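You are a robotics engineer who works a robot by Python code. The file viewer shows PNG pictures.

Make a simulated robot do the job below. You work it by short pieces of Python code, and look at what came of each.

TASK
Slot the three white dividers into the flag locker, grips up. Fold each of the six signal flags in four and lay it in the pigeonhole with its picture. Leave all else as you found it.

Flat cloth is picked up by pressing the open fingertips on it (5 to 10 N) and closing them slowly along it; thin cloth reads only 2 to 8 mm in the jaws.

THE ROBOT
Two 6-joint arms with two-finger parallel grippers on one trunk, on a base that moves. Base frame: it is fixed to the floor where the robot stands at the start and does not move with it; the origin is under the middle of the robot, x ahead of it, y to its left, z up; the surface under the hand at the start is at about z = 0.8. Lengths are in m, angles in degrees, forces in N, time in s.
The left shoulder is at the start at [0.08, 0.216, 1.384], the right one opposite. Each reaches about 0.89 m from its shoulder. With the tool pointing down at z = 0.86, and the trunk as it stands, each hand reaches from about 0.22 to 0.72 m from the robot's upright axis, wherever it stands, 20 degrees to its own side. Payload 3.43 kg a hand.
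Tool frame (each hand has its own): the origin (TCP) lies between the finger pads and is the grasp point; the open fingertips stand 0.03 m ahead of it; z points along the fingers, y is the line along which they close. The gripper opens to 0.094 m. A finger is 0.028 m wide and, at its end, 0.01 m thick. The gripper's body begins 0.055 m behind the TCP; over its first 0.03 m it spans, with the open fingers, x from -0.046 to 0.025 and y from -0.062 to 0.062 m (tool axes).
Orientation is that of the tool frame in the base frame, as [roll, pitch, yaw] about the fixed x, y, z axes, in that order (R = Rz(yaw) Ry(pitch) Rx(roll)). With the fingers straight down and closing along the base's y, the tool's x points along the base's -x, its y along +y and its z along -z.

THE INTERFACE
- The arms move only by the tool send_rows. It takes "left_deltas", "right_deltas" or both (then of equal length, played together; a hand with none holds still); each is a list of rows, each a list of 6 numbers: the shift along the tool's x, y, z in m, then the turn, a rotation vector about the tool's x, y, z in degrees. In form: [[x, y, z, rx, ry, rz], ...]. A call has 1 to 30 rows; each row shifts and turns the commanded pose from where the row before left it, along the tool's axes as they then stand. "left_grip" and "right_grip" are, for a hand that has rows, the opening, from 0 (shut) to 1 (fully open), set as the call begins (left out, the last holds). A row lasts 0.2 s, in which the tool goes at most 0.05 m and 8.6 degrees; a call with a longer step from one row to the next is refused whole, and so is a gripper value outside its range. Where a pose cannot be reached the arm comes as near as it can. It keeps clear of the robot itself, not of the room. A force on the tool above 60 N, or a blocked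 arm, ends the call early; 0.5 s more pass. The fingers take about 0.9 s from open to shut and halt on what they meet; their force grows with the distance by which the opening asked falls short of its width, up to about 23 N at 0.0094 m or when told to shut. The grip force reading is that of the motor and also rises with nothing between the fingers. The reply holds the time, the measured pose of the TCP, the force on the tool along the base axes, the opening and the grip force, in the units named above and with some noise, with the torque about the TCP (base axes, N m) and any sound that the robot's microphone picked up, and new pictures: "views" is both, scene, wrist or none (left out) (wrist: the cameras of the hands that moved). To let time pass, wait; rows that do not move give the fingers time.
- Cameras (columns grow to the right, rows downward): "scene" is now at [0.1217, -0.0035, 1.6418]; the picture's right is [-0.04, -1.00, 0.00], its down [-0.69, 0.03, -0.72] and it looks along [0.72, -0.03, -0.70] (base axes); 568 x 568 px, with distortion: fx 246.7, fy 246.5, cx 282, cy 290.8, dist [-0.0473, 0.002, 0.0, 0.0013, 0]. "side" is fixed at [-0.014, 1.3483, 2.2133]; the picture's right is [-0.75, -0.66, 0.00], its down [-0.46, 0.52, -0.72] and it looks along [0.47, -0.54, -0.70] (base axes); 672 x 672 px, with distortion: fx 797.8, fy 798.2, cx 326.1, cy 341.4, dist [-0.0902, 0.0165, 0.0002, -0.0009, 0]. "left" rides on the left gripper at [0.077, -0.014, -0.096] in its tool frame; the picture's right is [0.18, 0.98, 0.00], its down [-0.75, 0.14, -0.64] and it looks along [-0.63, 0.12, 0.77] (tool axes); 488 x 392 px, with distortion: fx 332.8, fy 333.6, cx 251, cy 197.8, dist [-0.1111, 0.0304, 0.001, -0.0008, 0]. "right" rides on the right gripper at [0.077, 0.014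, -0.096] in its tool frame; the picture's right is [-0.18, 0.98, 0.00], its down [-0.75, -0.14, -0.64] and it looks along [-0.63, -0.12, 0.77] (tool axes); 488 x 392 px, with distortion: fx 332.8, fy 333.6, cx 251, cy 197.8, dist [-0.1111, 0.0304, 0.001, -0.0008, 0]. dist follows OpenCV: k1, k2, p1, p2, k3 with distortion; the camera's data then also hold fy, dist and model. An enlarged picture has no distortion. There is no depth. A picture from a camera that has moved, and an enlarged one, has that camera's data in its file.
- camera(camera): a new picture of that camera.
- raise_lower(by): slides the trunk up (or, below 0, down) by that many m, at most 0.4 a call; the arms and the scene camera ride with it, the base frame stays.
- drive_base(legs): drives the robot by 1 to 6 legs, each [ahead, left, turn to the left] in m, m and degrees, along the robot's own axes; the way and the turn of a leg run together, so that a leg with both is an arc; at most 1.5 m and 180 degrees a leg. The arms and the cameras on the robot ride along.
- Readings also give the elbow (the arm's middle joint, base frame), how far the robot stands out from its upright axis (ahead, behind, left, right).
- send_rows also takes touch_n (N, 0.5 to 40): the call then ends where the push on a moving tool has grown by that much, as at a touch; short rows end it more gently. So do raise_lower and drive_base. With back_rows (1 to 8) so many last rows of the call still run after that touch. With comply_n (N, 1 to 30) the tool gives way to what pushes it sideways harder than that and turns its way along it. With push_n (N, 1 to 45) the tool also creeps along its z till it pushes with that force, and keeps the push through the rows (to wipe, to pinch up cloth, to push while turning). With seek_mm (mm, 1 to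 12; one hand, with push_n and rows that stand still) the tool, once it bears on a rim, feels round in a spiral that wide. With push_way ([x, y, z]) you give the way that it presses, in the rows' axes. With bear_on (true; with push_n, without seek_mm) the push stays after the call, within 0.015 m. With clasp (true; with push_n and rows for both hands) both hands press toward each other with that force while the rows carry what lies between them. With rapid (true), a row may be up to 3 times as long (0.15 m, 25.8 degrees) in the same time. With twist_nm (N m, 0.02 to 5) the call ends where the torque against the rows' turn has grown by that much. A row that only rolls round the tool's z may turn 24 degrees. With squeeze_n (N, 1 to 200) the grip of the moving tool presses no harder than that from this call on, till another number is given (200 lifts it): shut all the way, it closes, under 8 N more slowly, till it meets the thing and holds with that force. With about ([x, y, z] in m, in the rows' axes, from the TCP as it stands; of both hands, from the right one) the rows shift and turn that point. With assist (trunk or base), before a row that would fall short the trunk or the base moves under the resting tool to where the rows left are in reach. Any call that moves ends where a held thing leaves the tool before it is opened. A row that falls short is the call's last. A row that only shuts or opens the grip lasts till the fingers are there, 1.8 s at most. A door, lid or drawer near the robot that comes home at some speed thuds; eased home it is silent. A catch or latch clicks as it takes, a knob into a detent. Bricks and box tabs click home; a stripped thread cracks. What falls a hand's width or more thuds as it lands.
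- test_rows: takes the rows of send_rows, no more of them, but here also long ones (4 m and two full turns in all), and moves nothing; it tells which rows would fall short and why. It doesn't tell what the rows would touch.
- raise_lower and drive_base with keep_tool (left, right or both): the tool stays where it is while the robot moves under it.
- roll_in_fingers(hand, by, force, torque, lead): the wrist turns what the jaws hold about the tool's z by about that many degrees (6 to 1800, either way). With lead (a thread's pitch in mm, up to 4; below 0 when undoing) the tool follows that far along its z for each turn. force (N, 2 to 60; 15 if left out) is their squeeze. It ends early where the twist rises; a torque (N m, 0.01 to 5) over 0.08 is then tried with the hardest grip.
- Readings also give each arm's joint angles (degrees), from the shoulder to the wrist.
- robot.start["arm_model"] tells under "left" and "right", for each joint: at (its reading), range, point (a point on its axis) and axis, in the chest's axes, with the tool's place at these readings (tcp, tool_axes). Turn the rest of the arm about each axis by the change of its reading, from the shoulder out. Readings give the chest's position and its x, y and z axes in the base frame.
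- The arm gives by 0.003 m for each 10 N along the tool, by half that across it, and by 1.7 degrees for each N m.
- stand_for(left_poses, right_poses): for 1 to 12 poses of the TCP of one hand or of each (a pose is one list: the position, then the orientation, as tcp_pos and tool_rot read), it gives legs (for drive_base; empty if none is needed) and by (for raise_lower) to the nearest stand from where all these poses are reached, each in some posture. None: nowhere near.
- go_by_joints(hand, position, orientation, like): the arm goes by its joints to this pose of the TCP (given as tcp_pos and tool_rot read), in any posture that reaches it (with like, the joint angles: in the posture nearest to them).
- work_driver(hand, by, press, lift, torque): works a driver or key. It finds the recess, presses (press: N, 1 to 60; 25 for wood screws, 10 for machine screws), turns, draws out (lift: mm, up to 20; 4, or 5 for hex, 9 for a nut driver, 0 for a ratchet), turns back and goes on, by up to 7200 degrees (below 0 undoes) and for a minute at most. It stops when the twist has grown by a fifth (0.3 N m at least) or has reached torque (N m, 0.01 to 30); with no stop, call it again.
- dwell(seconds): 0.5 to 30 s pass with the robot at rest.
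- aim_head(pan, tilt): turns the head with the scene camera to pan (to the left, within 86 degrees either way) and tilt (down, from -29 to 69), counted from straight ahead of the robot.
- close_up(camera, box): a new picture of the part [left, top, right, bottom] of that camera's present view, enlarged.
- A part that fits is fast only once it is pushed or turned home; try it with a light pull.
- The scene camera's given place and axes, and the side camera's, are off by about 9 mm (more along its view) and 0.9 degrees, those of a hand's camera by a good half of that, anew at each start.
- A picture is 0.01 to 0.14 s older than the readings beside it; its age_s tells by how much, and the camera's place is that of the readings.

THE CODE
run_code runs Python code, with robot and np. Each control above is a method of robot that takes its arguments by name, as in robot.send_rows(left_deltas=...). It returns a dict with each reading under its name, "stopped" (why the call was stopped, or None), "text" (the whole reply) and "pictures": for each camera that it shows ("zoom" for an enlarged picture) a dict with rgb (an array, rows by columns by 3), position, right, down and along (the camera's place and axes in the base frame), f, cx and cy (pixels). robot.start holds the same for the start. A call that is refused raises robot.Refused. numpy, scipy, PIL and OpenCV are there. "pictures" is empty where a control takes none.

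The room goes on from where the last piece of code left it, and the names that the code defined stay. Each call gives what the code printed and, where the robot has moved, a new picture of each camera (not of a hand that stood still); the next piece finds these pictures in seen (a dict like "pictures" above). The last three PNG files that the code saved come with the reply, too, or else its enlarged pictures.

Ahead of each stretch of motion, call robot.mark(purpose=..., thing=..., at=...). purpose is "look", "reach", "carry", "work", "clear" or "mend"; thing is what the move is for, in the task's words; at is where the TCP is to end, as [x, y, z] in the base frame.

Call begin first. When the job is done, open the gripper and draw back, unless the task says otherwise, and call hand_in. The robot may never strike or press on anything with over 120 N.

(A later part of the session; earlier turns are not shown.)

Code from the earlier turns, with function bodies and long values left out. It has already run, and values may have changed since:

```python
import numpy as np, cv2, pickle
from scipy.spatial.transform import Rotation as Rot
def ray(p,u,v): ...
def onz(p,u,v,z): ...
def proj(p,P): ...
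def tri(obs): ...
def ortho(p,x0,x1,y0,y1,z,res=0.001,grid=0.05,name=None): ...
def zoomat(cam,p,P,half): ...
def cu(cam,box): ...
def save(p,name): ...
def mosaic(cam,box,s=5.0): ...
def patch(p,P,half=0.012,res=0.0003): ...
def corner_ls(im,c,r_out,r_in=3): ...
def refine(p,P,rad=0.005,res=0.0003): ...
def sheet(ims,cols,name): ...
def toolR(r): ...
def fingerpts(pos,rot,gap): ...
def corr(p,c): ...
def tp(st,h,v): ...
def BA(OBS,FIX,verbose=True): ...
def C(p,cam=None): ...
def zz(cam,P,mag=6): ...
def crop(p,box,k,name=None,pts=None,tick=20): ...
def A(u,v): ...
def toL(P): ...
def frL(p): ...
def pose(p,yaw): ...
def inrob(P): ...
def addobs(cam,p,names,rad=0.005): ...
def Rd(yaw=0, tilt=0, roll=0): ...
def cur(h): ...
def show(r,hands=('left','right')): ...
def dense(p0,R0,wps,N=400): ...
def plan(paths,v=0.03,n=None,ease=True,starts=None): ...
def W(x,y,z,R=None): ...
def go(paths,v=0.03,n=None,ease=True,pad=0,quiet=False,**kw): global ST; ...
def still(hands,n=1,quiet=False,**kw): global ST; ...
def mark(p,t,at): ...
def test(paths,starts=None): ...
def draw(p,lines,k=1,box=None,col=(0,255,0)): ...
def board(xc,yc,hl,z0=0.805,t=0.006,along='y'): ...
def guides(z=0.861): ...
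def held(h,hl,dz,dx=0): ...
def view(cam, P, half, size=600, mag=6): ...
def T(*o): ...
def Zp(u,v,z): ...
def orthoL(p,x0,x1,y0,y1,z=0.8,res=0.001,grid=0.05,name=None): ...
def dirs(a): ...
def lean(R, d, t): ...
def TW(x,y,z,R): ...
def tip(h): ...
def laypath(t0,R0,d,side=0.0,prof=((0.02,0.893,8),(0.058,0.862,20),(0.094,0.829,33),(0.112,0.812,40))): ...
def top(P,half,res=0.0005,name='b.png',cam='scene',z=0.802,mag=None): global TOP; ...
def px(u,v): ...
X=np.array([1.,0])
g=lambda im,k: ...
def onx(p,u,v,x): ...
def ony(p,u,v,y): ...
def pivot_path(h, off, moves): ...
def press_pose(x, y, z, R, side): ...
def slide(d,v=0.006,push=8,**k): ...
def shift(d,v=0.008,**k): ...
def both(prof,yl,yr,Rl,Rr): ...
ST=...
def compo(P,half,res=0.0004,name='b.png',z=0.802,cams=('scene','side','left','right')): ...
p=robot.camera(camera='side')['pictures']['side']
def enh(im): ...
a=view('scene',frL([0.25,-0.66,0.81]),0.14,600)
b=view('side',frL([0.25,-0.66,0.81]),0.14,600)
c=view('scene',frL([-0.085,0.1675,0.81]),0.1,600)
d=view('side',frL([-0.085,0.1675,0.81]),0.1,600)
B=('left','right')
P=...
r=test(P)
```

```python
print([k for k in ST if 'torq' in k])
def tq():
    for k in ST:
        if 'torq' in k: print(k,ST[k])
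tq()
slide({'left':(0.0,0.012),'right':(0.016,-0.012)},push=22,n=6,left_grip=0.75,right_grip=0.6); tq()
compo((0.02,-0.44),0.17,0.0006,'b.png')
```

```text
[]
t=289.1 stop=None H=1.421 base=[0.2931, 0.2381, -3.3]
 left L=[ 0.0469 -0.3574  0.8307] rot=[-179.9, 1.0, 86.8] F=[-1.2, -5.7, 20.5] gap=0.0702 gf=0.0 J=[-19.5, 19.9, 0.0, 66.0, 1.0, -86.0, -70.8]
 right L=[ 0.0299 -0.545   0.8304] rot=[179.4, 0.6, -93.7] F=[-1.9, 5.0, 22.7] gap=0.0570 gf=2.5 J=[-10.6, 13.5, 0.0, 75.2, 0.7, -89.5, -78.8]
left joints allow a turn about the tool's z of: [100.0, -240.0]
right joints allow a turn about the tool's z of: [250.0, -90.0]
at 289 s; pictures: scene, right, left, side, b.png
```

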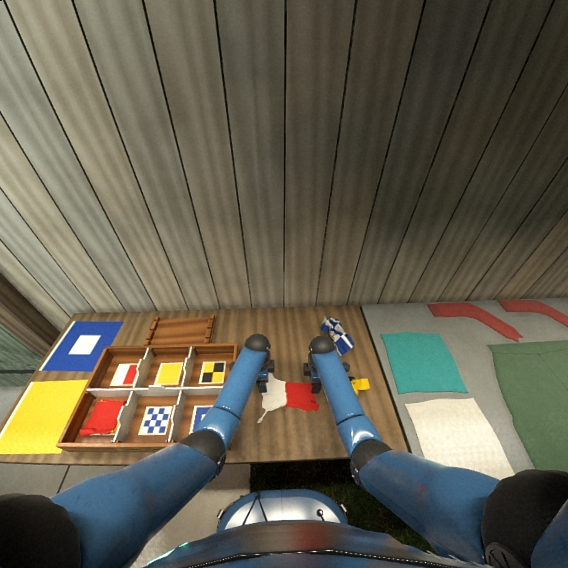

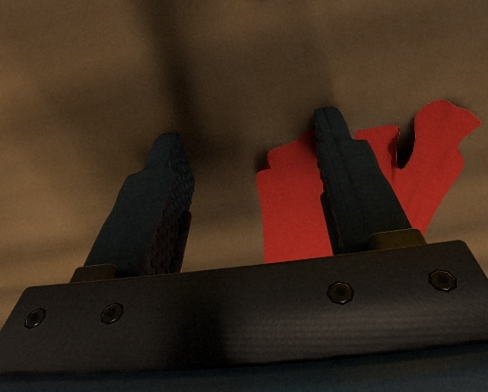

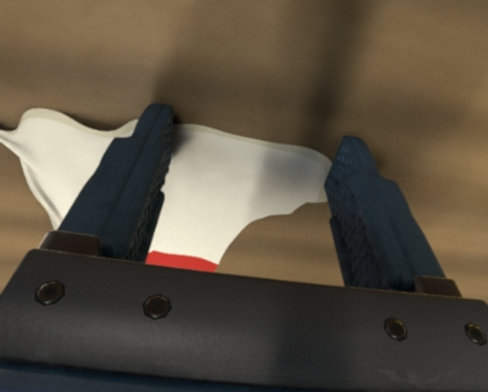

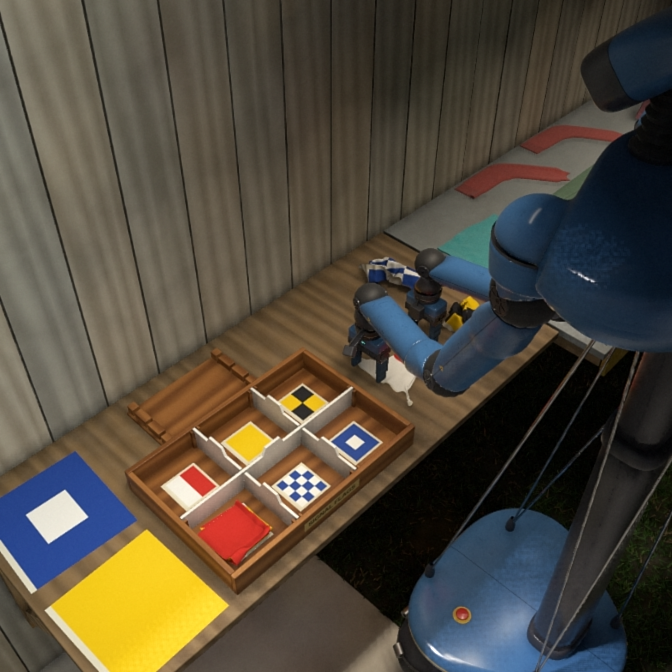

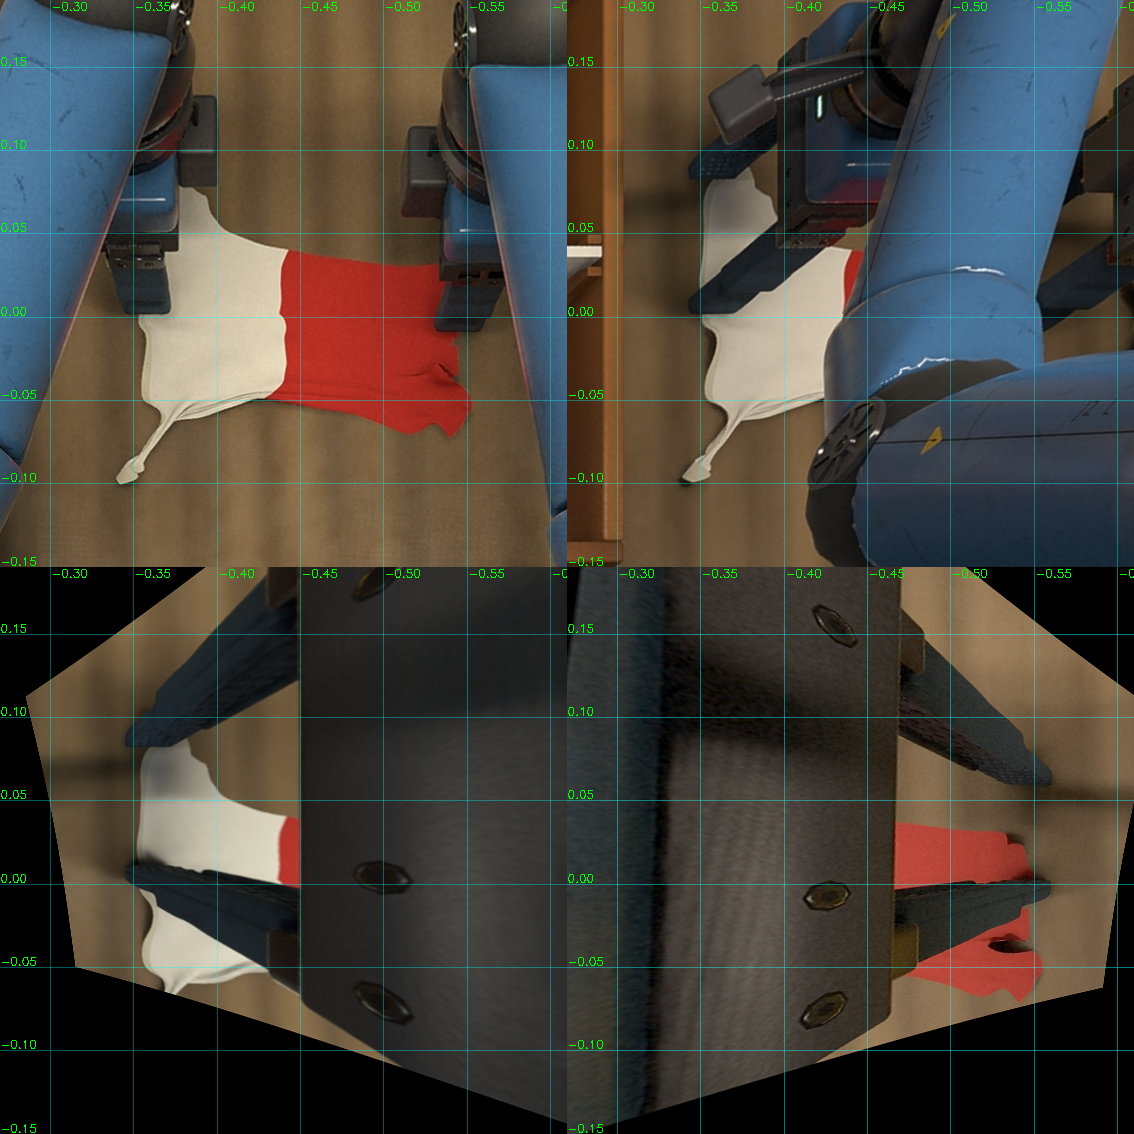

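```python
print(ST['text'])
a=view('scene',frL([0.21,-0.70,0.81]),0.08,600)
b=view('scene',frL([0.27,-0.65,0.81]),0.08,600)
c=view('side',frL([0.21,-0.70,0.81]),0.08,600)
d=view('side',frL([0.27,-0.65,0.81]),0.08,600)
sheet([a['rgb'],b['rgb'],c['rgb'],d['rgb']],2,'b.png')
```

```text
time_s: 289.1
left_tcp_pos: [0.8163, 0.2653, 0.8307]
left_tool_rot: [-179.9, 1.0, 86.8]
left_ft_force: [-1.2, -5.7, 20.5]
left_moment: [-0.39, 0.37, 0.01]
left_finger_gap: 0.0702
left_grasp_force: 0.0
left_joint angles: [-19.5, 19.9, 0.0, 66.0, 1.0, -86.0, -70.8]
left_elbow: [0.531, 0.389, 1.093]
right_tcp_pos: [0.7891, 0.0789, 0.8304]
right_tool_rot: [179.4, 0.6, -93.7]
right_ft_force: [-1.9, 5.0, 22.7]
right_moment: [0.07, 1.02, -0.29]
right_finger_gap: 0.057
right_grasp_force: 2.5
right_joint angles: [-10.6, 13.5, 0.0, 75.2, 0.7, -89.5, -78.8]
right_elbow: [0.481, 0.035, 1.077]
left joints allow a turn about the tool's z of: [100.0, -240.0]
right joints allow a turn about the tool's z of: [250.0, -90.0]
trunk travel left (down, up): [-0.753, 0.087]
robot x, y, heading: [0.2931, 0.2381, -3.3]
stands out: [0.57, 0.4, 0.34, 0.34]
chest position: [0.2874, 0.2385, 1.4209]
chest axes: [[0.9986, -0.0529, 0.0043], [0.0529, 0.9986, 0.0001], [-0.0043, 0.0002, 1.0]]
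head pan, tilt: [-2.2, 44.0]
at 289 s; pictures: b.png
```

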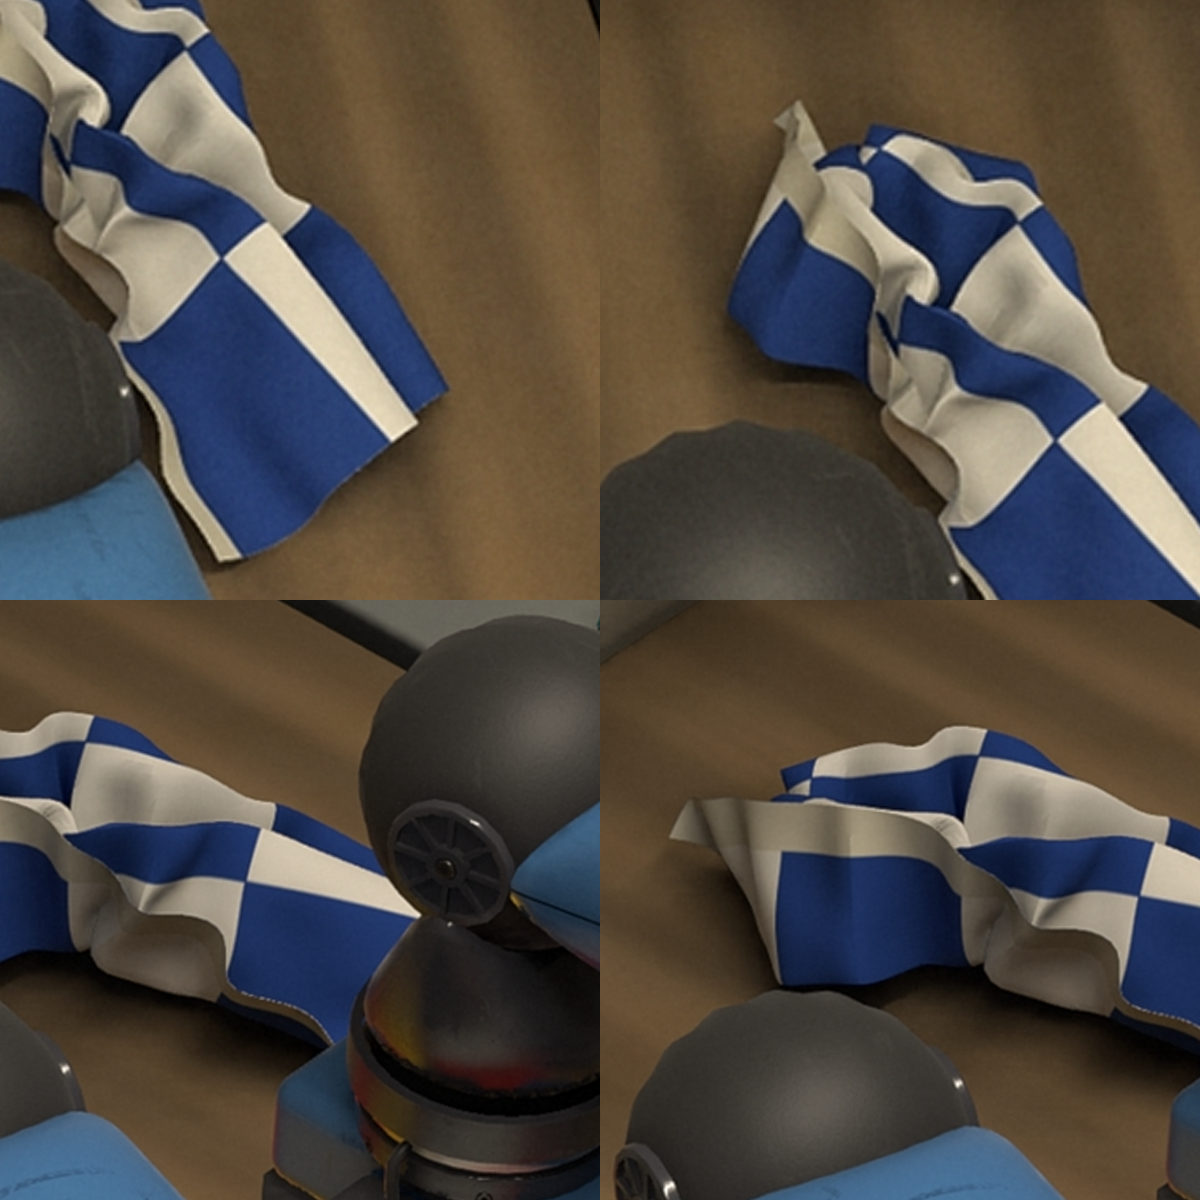

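```python
def share(h):
    F=np.array(ST[h+'_ft_force']); M=np.array(ST[h+'_moment'])
    rx=(-0.03*F[0]-M[1])/F[2]; ry=(M[0]-0.03*F[1])/F[2]
    print(h,'F',F,'M',M,'centre of load x %.4f y %.4f  half span %.4f'%(rx,ry,ST[h+'_finger_gap']/2+0.005)); return rx,ry
mark('mend','H flag: spread it flat again',[0.001,-0.538,0.831])
Rr=lean(Rd(90),-X,0.9)
go({'right':[W(0.03,-0.545,0.842,None)]},v=0.012,quiet=True)
go({'right':[W(0.002,-0.538,0.841,Rr)]},v=0.012,right_grip=0.38,pad=1); print(ST['right_moment'])
go({'right':[W(0.002,-0.538,0.833,Rr)]},v=0.01,quiet=True)
still(['right'],7,push_n=18); share('right'); share('left')
compo((0.02,-0.44),0.17,0.0006,'b.png')
```

```text
t=291.9 stop=None H=1.421 base=[0.2932, 0.2382, -3.3]
 right L=[ 0.0022 -0.5376  0.8406] rot=[179.6, -0.1, -93.1] F=[2.3, -1.8, 0.2] gap=0.0360 gf=0.1 J=[-12.8, 8.7, 0.0, 83.7, 0.0, -93.0, -77.0]
right joints allow a turn about the tool's z of: [250.0, -90.0]
[0.18, 0.21, -0.04]
t=294.5 stop=None H=1.421 base=[0.2932, 0.2382, -3.3]
 right L=[ 0.002  -0.5378  0.8309] rot=[179.5, 0.3, -93.1] F=[-2.7, -0.6, 17.6] gap=0.0352 gf=0.1 J=[-12.6, 9.0, 0.0, 81.5, 0.4, -91.1, -77.3]
left_mean force: [-1.55, -4.22, 21.45]
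right_mean force: [-2.03, -0.65, 14.55]
right joints allow a turn about the tool's z of: [250.0, -90.0]
right F [-2.7 -0.6 17.6] M [-0.15 -0.18 -0.2 ] centre of load x 0.0148 y -0.0075  half span 0.0226
left F [-1.3 -4.4 21.1] M [-0.39  0.33  0.01] centre of load x -0.0138 y -0.0122  half span 0.0401
at 295 s; pictures: scene, right, side, b.png
```

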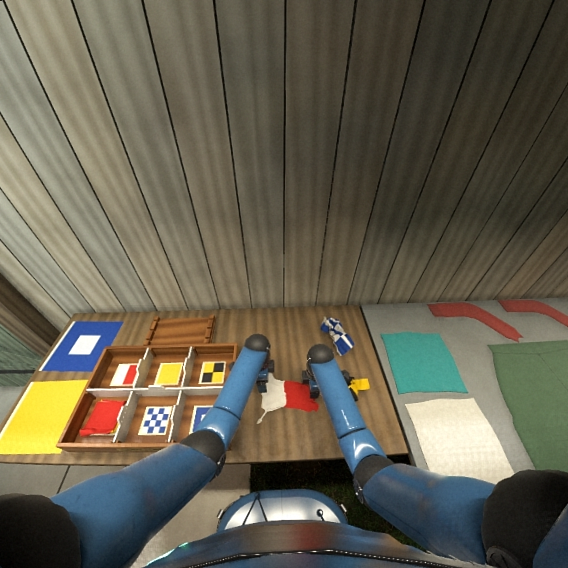

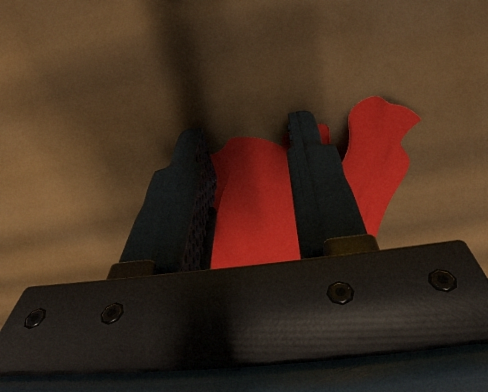

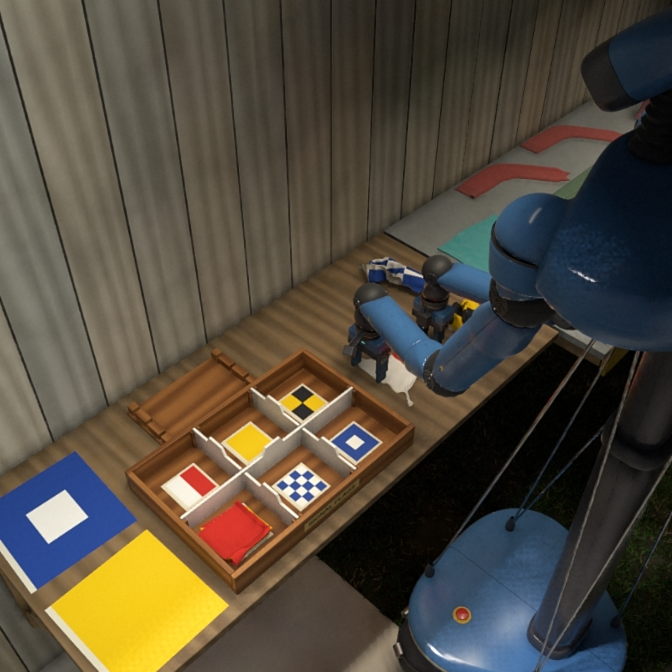

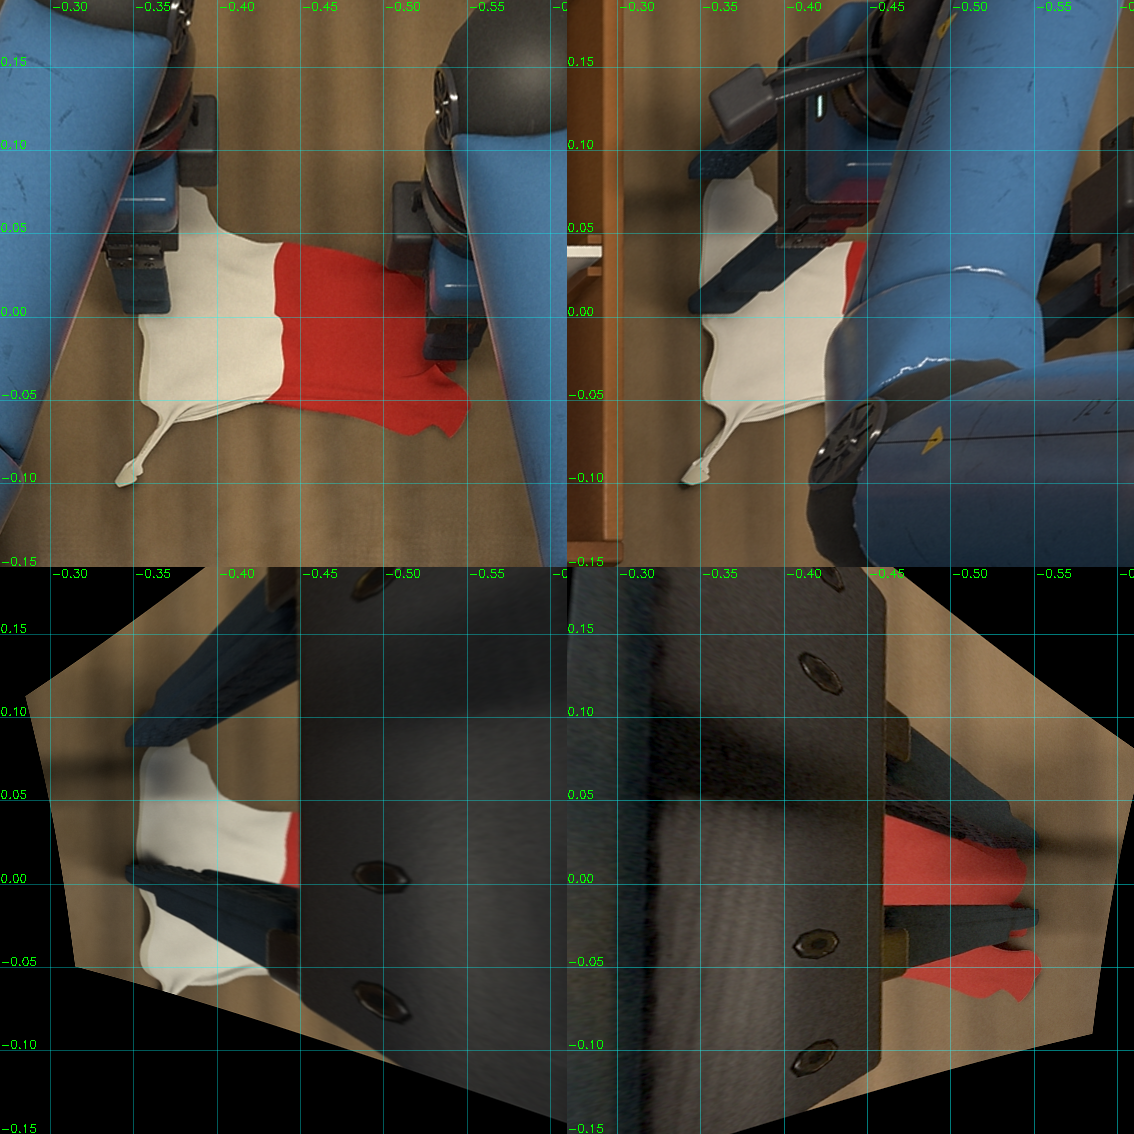

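```python
def tilt(h,deg,d=X):
    # small turn of the tool so that the fingers point more toward d (loads the finger on the -d side less)
    p,R=cur(h); R2=lean(R,d,deg); return [0.,0.,0.]+[float(x) for x in np.degrees(Rot.from_matrix(R.T@R2).as_rotvec())]
ST=robot.send_rows(right_deltas=[tilt('right',0.3)]+[[0.]*6]*2,push_n=18); share('right')
still(['right'],4,push_n=18,right_grip=0.62); share('right')
compo((0.02,-0.44),0.17,0.0006,'b.png')
```

```text
right F [-2.6  0.  17.1] M [-0.13 -0.1  -0.15] centre of load x 0.0104 y -0.0076  half span 0.0227
t=296.9 stop=None H=1.421 base=[0.2932, 0.2382, -3.3]
 right L=[ 0.0025 -0.5374  0.8308] rot=[179.9, 0.3, -93.1] F=[-0.1, -1.1, 19.3] gap=0.0576 gf=0.0 J=[-12.6, 8.8, 0.0, 81.7, 0.3, -90.7, -77.3]
left_mean force: [-1.58, -4.56, 21.12]
right_mean force: [-0.25, -0.72, 17.96]
right joints allow a turn about the tool's z of: [250.0, -90.0]
right F [-0.1 -1.1 19.3] M [-0.05  0.06 -0.14] centre of load x -0.0030 y -0.0009  half span 0.0338
at 297 s; pictures: scene, right, side, b.png
```

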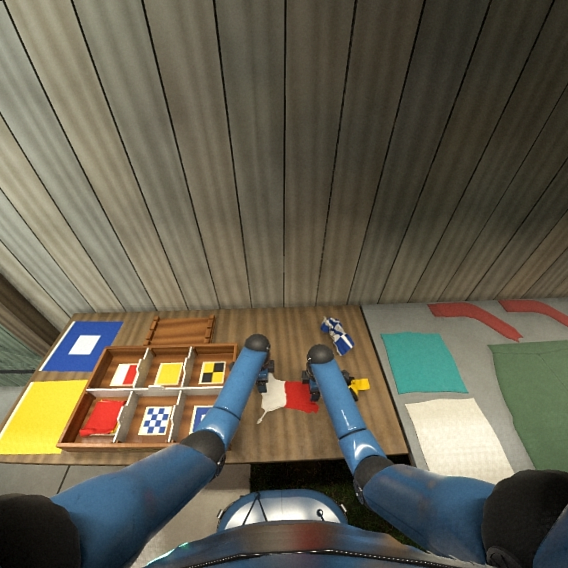

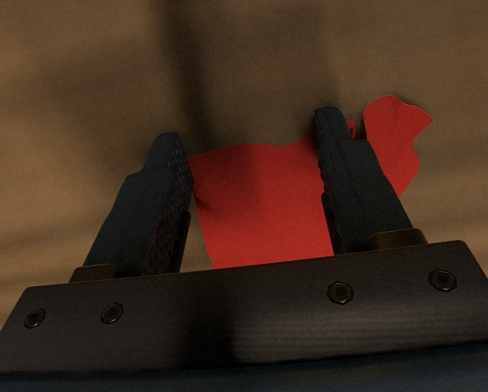

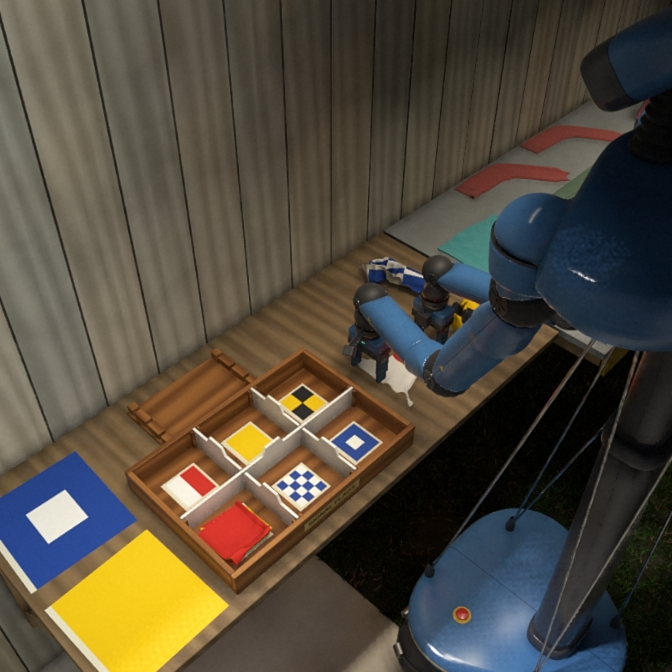

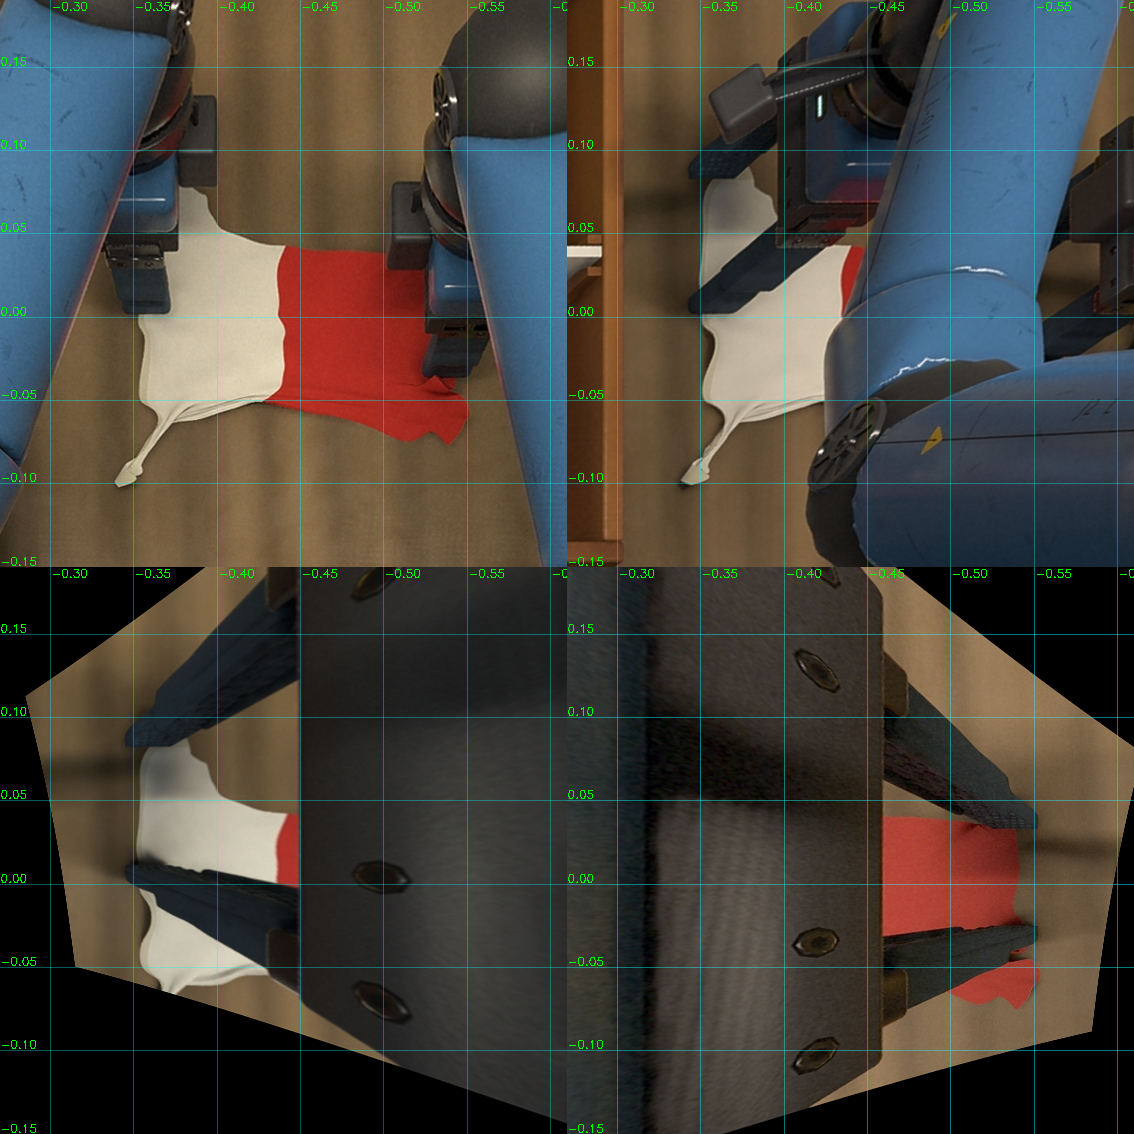

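```python
mark('mend','H flag: spread it flat again',[0.043,-0.372,0.831])
still(['right'],5,push_n=18,right_grip=1.0); share('right')
Rl=lean(Rd(-90-17),-X,0.3)
go({'left':[W(0.047,-0.357,0.843,None)]},v=0.012,quiet=True)
go({'left':[W(0.043,-0.370,0.841,Rl),W(0.043,-0.370,0.833,Rl)]},v=0.008,left_grip=0.72,quiet=True)
still(['left'],7,push_n=18); share('right'); share('left')
compo((0.02,-0.44),0.17,0.0006,'b.png')
```

```text
t=298.7 stop=None H=1.421 base=[0.2932, 0.2382, -3.3]
 right L=[ 0.0028 -0.5368  0.8308] rot=[179.9, 0.3, -93.0] F=[-0.4, 1.3, 18.6] gap=0.0922 gf=0.1 J=[-12.7, 8.9, 0.0, 81.5, 0.3, -90.7, -77.3]
left_mean force: [-1.31, -4.97, 20.73]
right_mean force: [-0.73, 0.81, 18.01]
right joints allow a turn about the tool's z of: [250.0, -90.0]
right F [-0.4  1.3 18.6] M [ 0.04  0.01 -0.18] centre of load x 0.0001 y 0.0001  half span 0.0511
t=304.9 stop=None H=1.421 base=[0.2932, 0.2382, -3.3]
 left L=[ 0.0443 -0.3701  0.8309] rot=[180.0, 0.2, 69.8] F=[-3.0, 3.2, 18.3] gap=0.0672 gf=0.1 J=[-21.4, 20.4, 0.0, 65.5, 0.2, -86.0, -85.7]
left_mean force: [-2.36, 2.74, 16.04]
right_mean force: [0.16, -0.65, 19.15]
left joints allow a turn about the tool's z of: [80.0, -250.0]
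right F [ 0.5 -0.5 18.8] M [ 0.04 -0.03 -0.15] centre of load x 0.0008 y 0.0029  half span 0.0512
left F [-3.   3.2 18.3] M [0.06 0.14 0.02] centre of load x -0.0027 y -0.0020  half span 0.0386
at 305 s; pictures: scene, right, left, side, b.png
```

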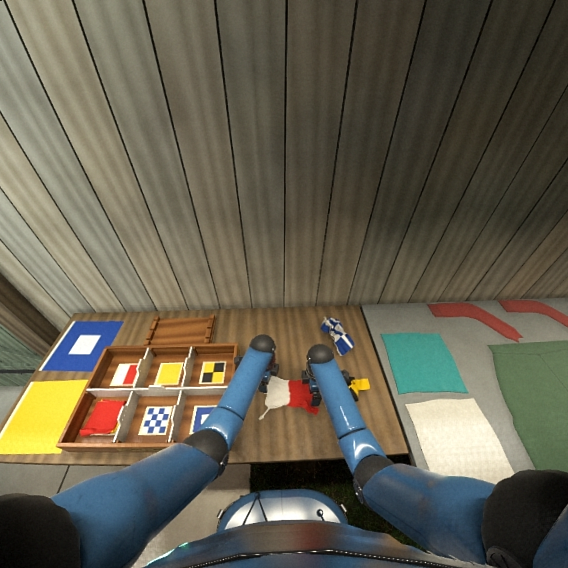

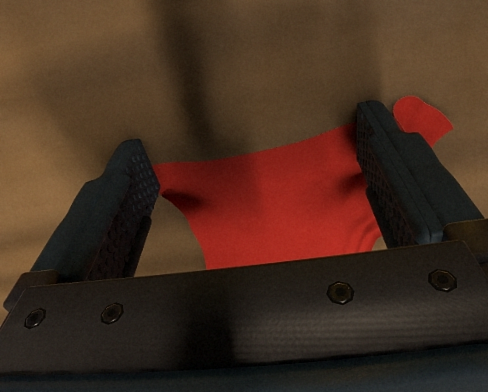

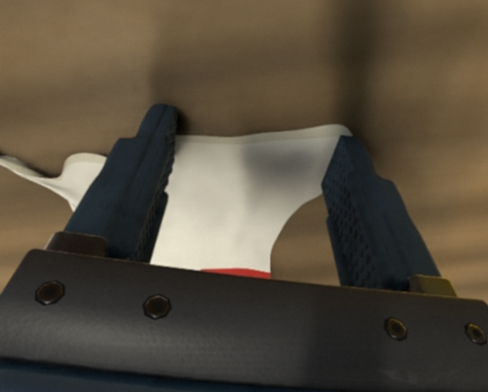

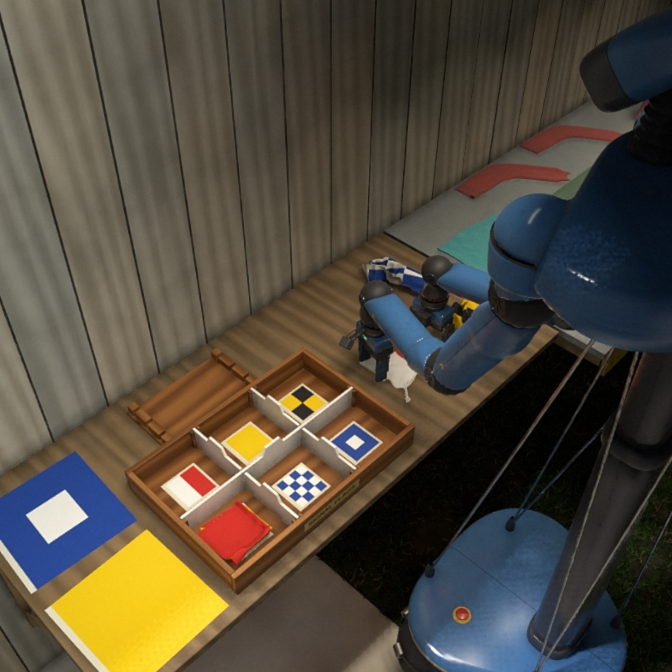

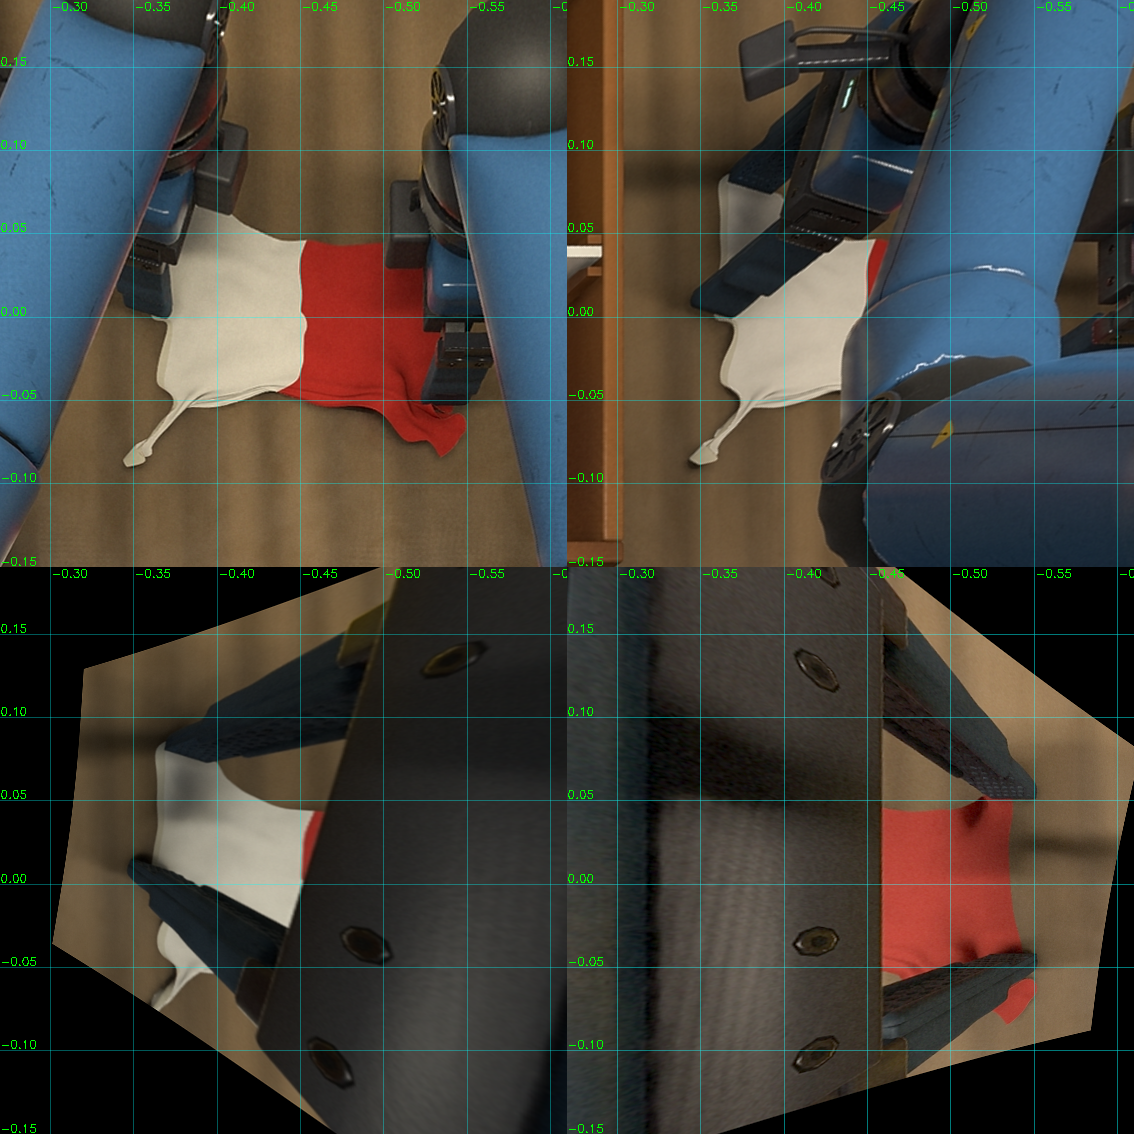

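```python
def pmove(d,push=18,n=8,**k):
    # d: hand -> (x,y,dyaw); slide under push to an absolute place, turning about the vertical
    w={}
    for h,(x,y,a) in d.items():
        p,R=cur(h); q=frL([x,y,p[2]]); w[h]=[(q,Rot.from_euler('z',a,degrees=True).as_matrix()@R)]
    return go(w,n=n,push_n=push,**k)
pmove({'left':(0.032,-0.350,12),'right':(0.012,-0.552,0)},n=9,left_grip=0.86); share('left'); share('right')
compo((0.02,-0.44),0.17,0.0006,'b.png')
```

```text
t=307.2 stop=None H=1.421 base=[0.2932, 0.2382, -3.3]
 left L=[ 0.0353 -0.353   0.8308] rot=[179.9, 0.8, 81.9] F=[1.2, -6.7, 19.7] gap=0.0804 gf=0.0 J=[-19.6, 17.3, 0.0, 70.0, 0.8, -87.2, -75.5]
 right L=[ 0.012  -0.5504  0.8308] rot=[179.9, 0.6, -92.8] F=[-0.7, 7.6, 18.3] gap=0.0924 gf=0.1 J=[-10.4, 9.8, 0.0, 80.4, 0.6, -90.4, -79.8]
left joints allow a turn about the tool's z of: [90.0, -240.0]
right joints allow a turn about the tool's z of: [250.0, -90.0]
left F [ 1.2 -6.7 19.7] M [-0.11 -0.09 -0.01] centre of load x 0.0027 y 0.0046  half span 0.0452
right F [-0.7  7.6 18.3] M [-0.04 -0.15 -0.01] centre of load x 0.0093 y -0.0146  half span 0.0512
at 307 s; pictures: scene, right, left, side, b.png
```

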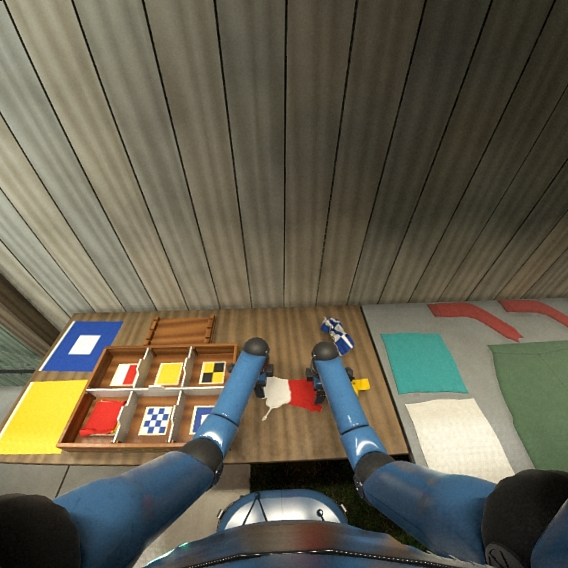

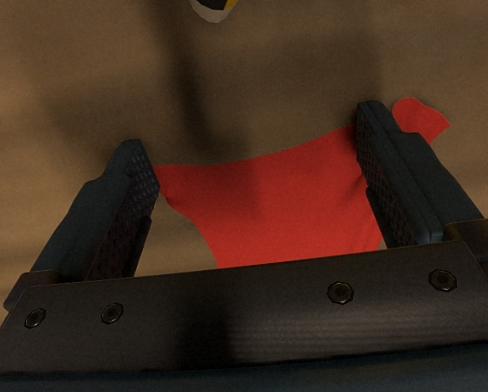

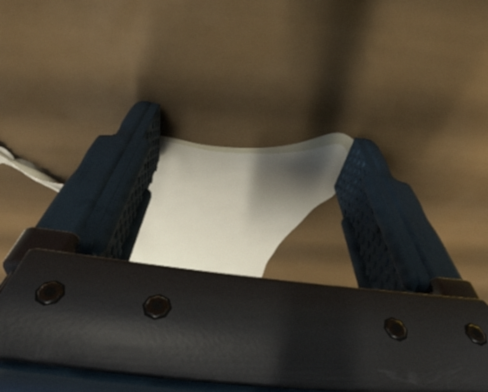

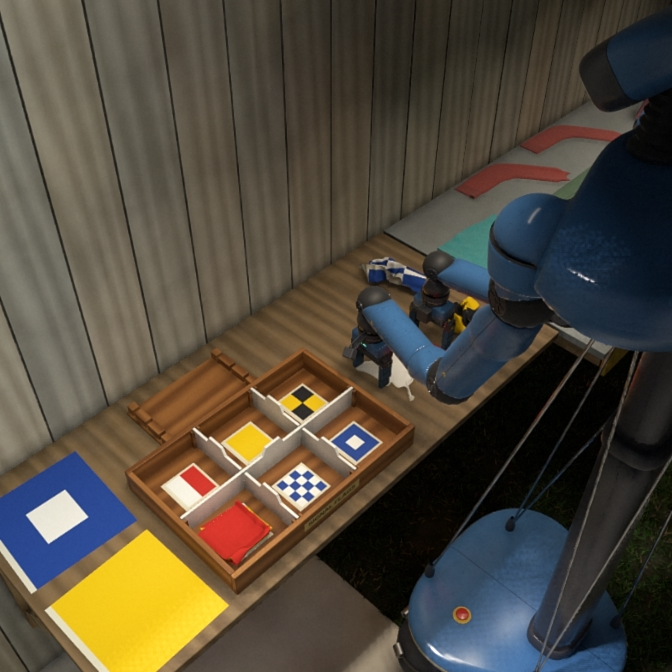

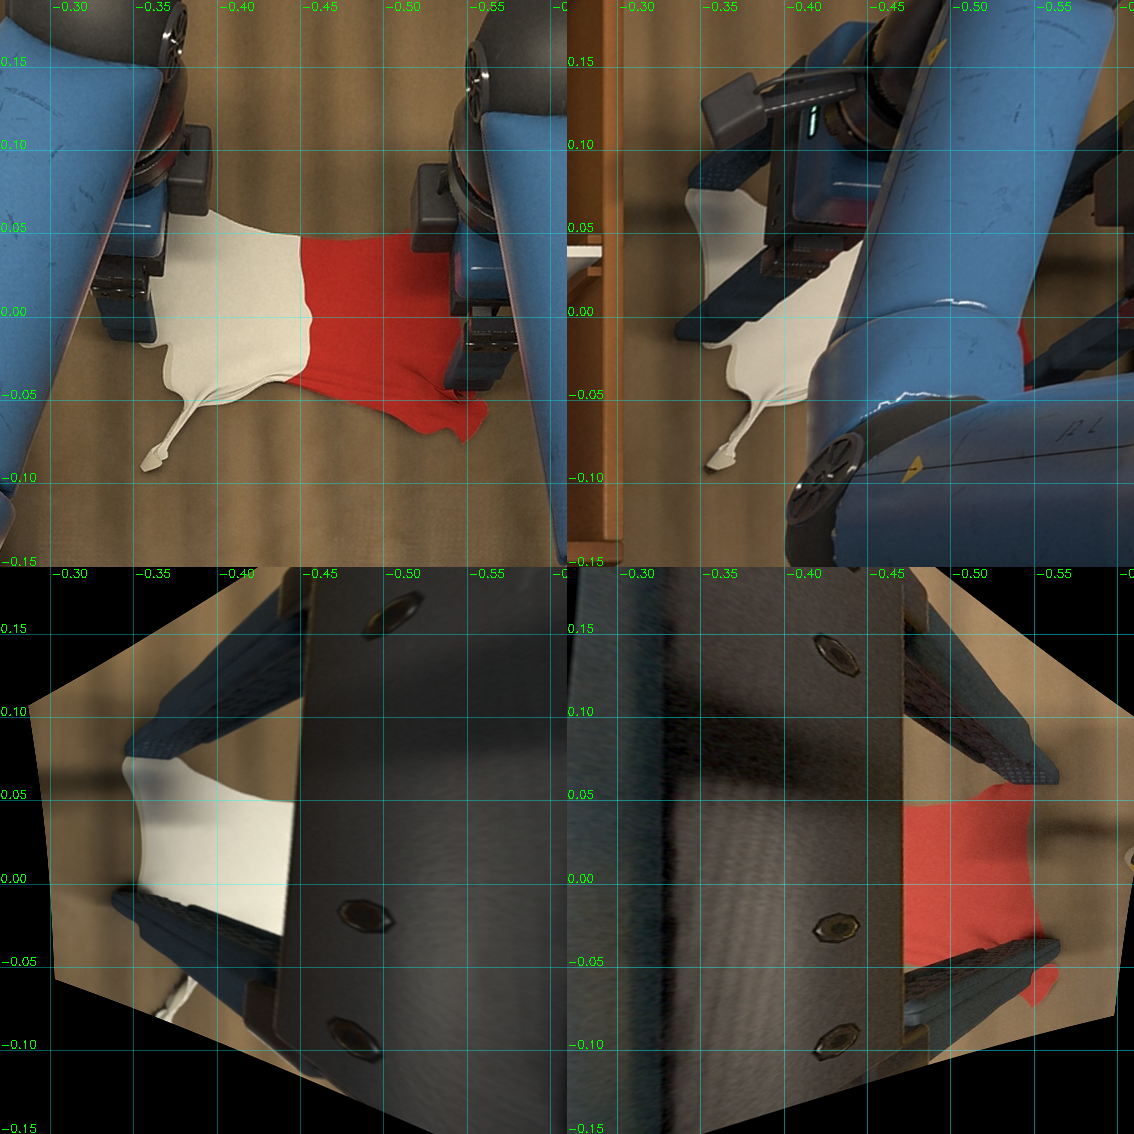

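```python
pmove({'left':(0.022,-0.335,5),'right':(0.018,-0.566,0)},n=9,left_grip=1.0); share('left'); share('right')
compo((0.02,-0.45),0.17,0.0006,'b.png')
```

```text
t=309.6 stop=None H=1.421 base=[0.2932, 0.2382, -3.3]
 left L=[ 0.0221 -0.3359  0.8306] rot=[-179.9, 0.9, 86.9] F=[3.8, -9.1, 18.2] gap=0.0928 gf=0.0 J=[-18.0, 14.1, 0.0, 74.6, 0.9, -88.6, -72.1]
 right L=[ 0.0183 -0.5651  0.8308] rot=[179.9, 0.7, -92.7] F=[-2.2, 9.0, 17.0] gap=0.0924 gf=0.0 J=[-8.2, 10.4, 0.0, 79.7, 0.8, -90.2, -82.1]
left joints allow a turn about the tool's z of: [100.0, -240.0]
right joints allow a turn about the tool's z of: [250.0, -90.0]
left F [ 3.8 -9.1 18.2] M [-0.07  0.45  0.15] centre of load x -0.0310 y 0.0112  half span 0.0514
right F [-2.2  9.  17. ] M [ 0.05 -0.29  0.08] centre of load x 0.0209 y -0.0129  half span 0.0512
at 310 s; pictures: scene, right, left, side, b.png
```

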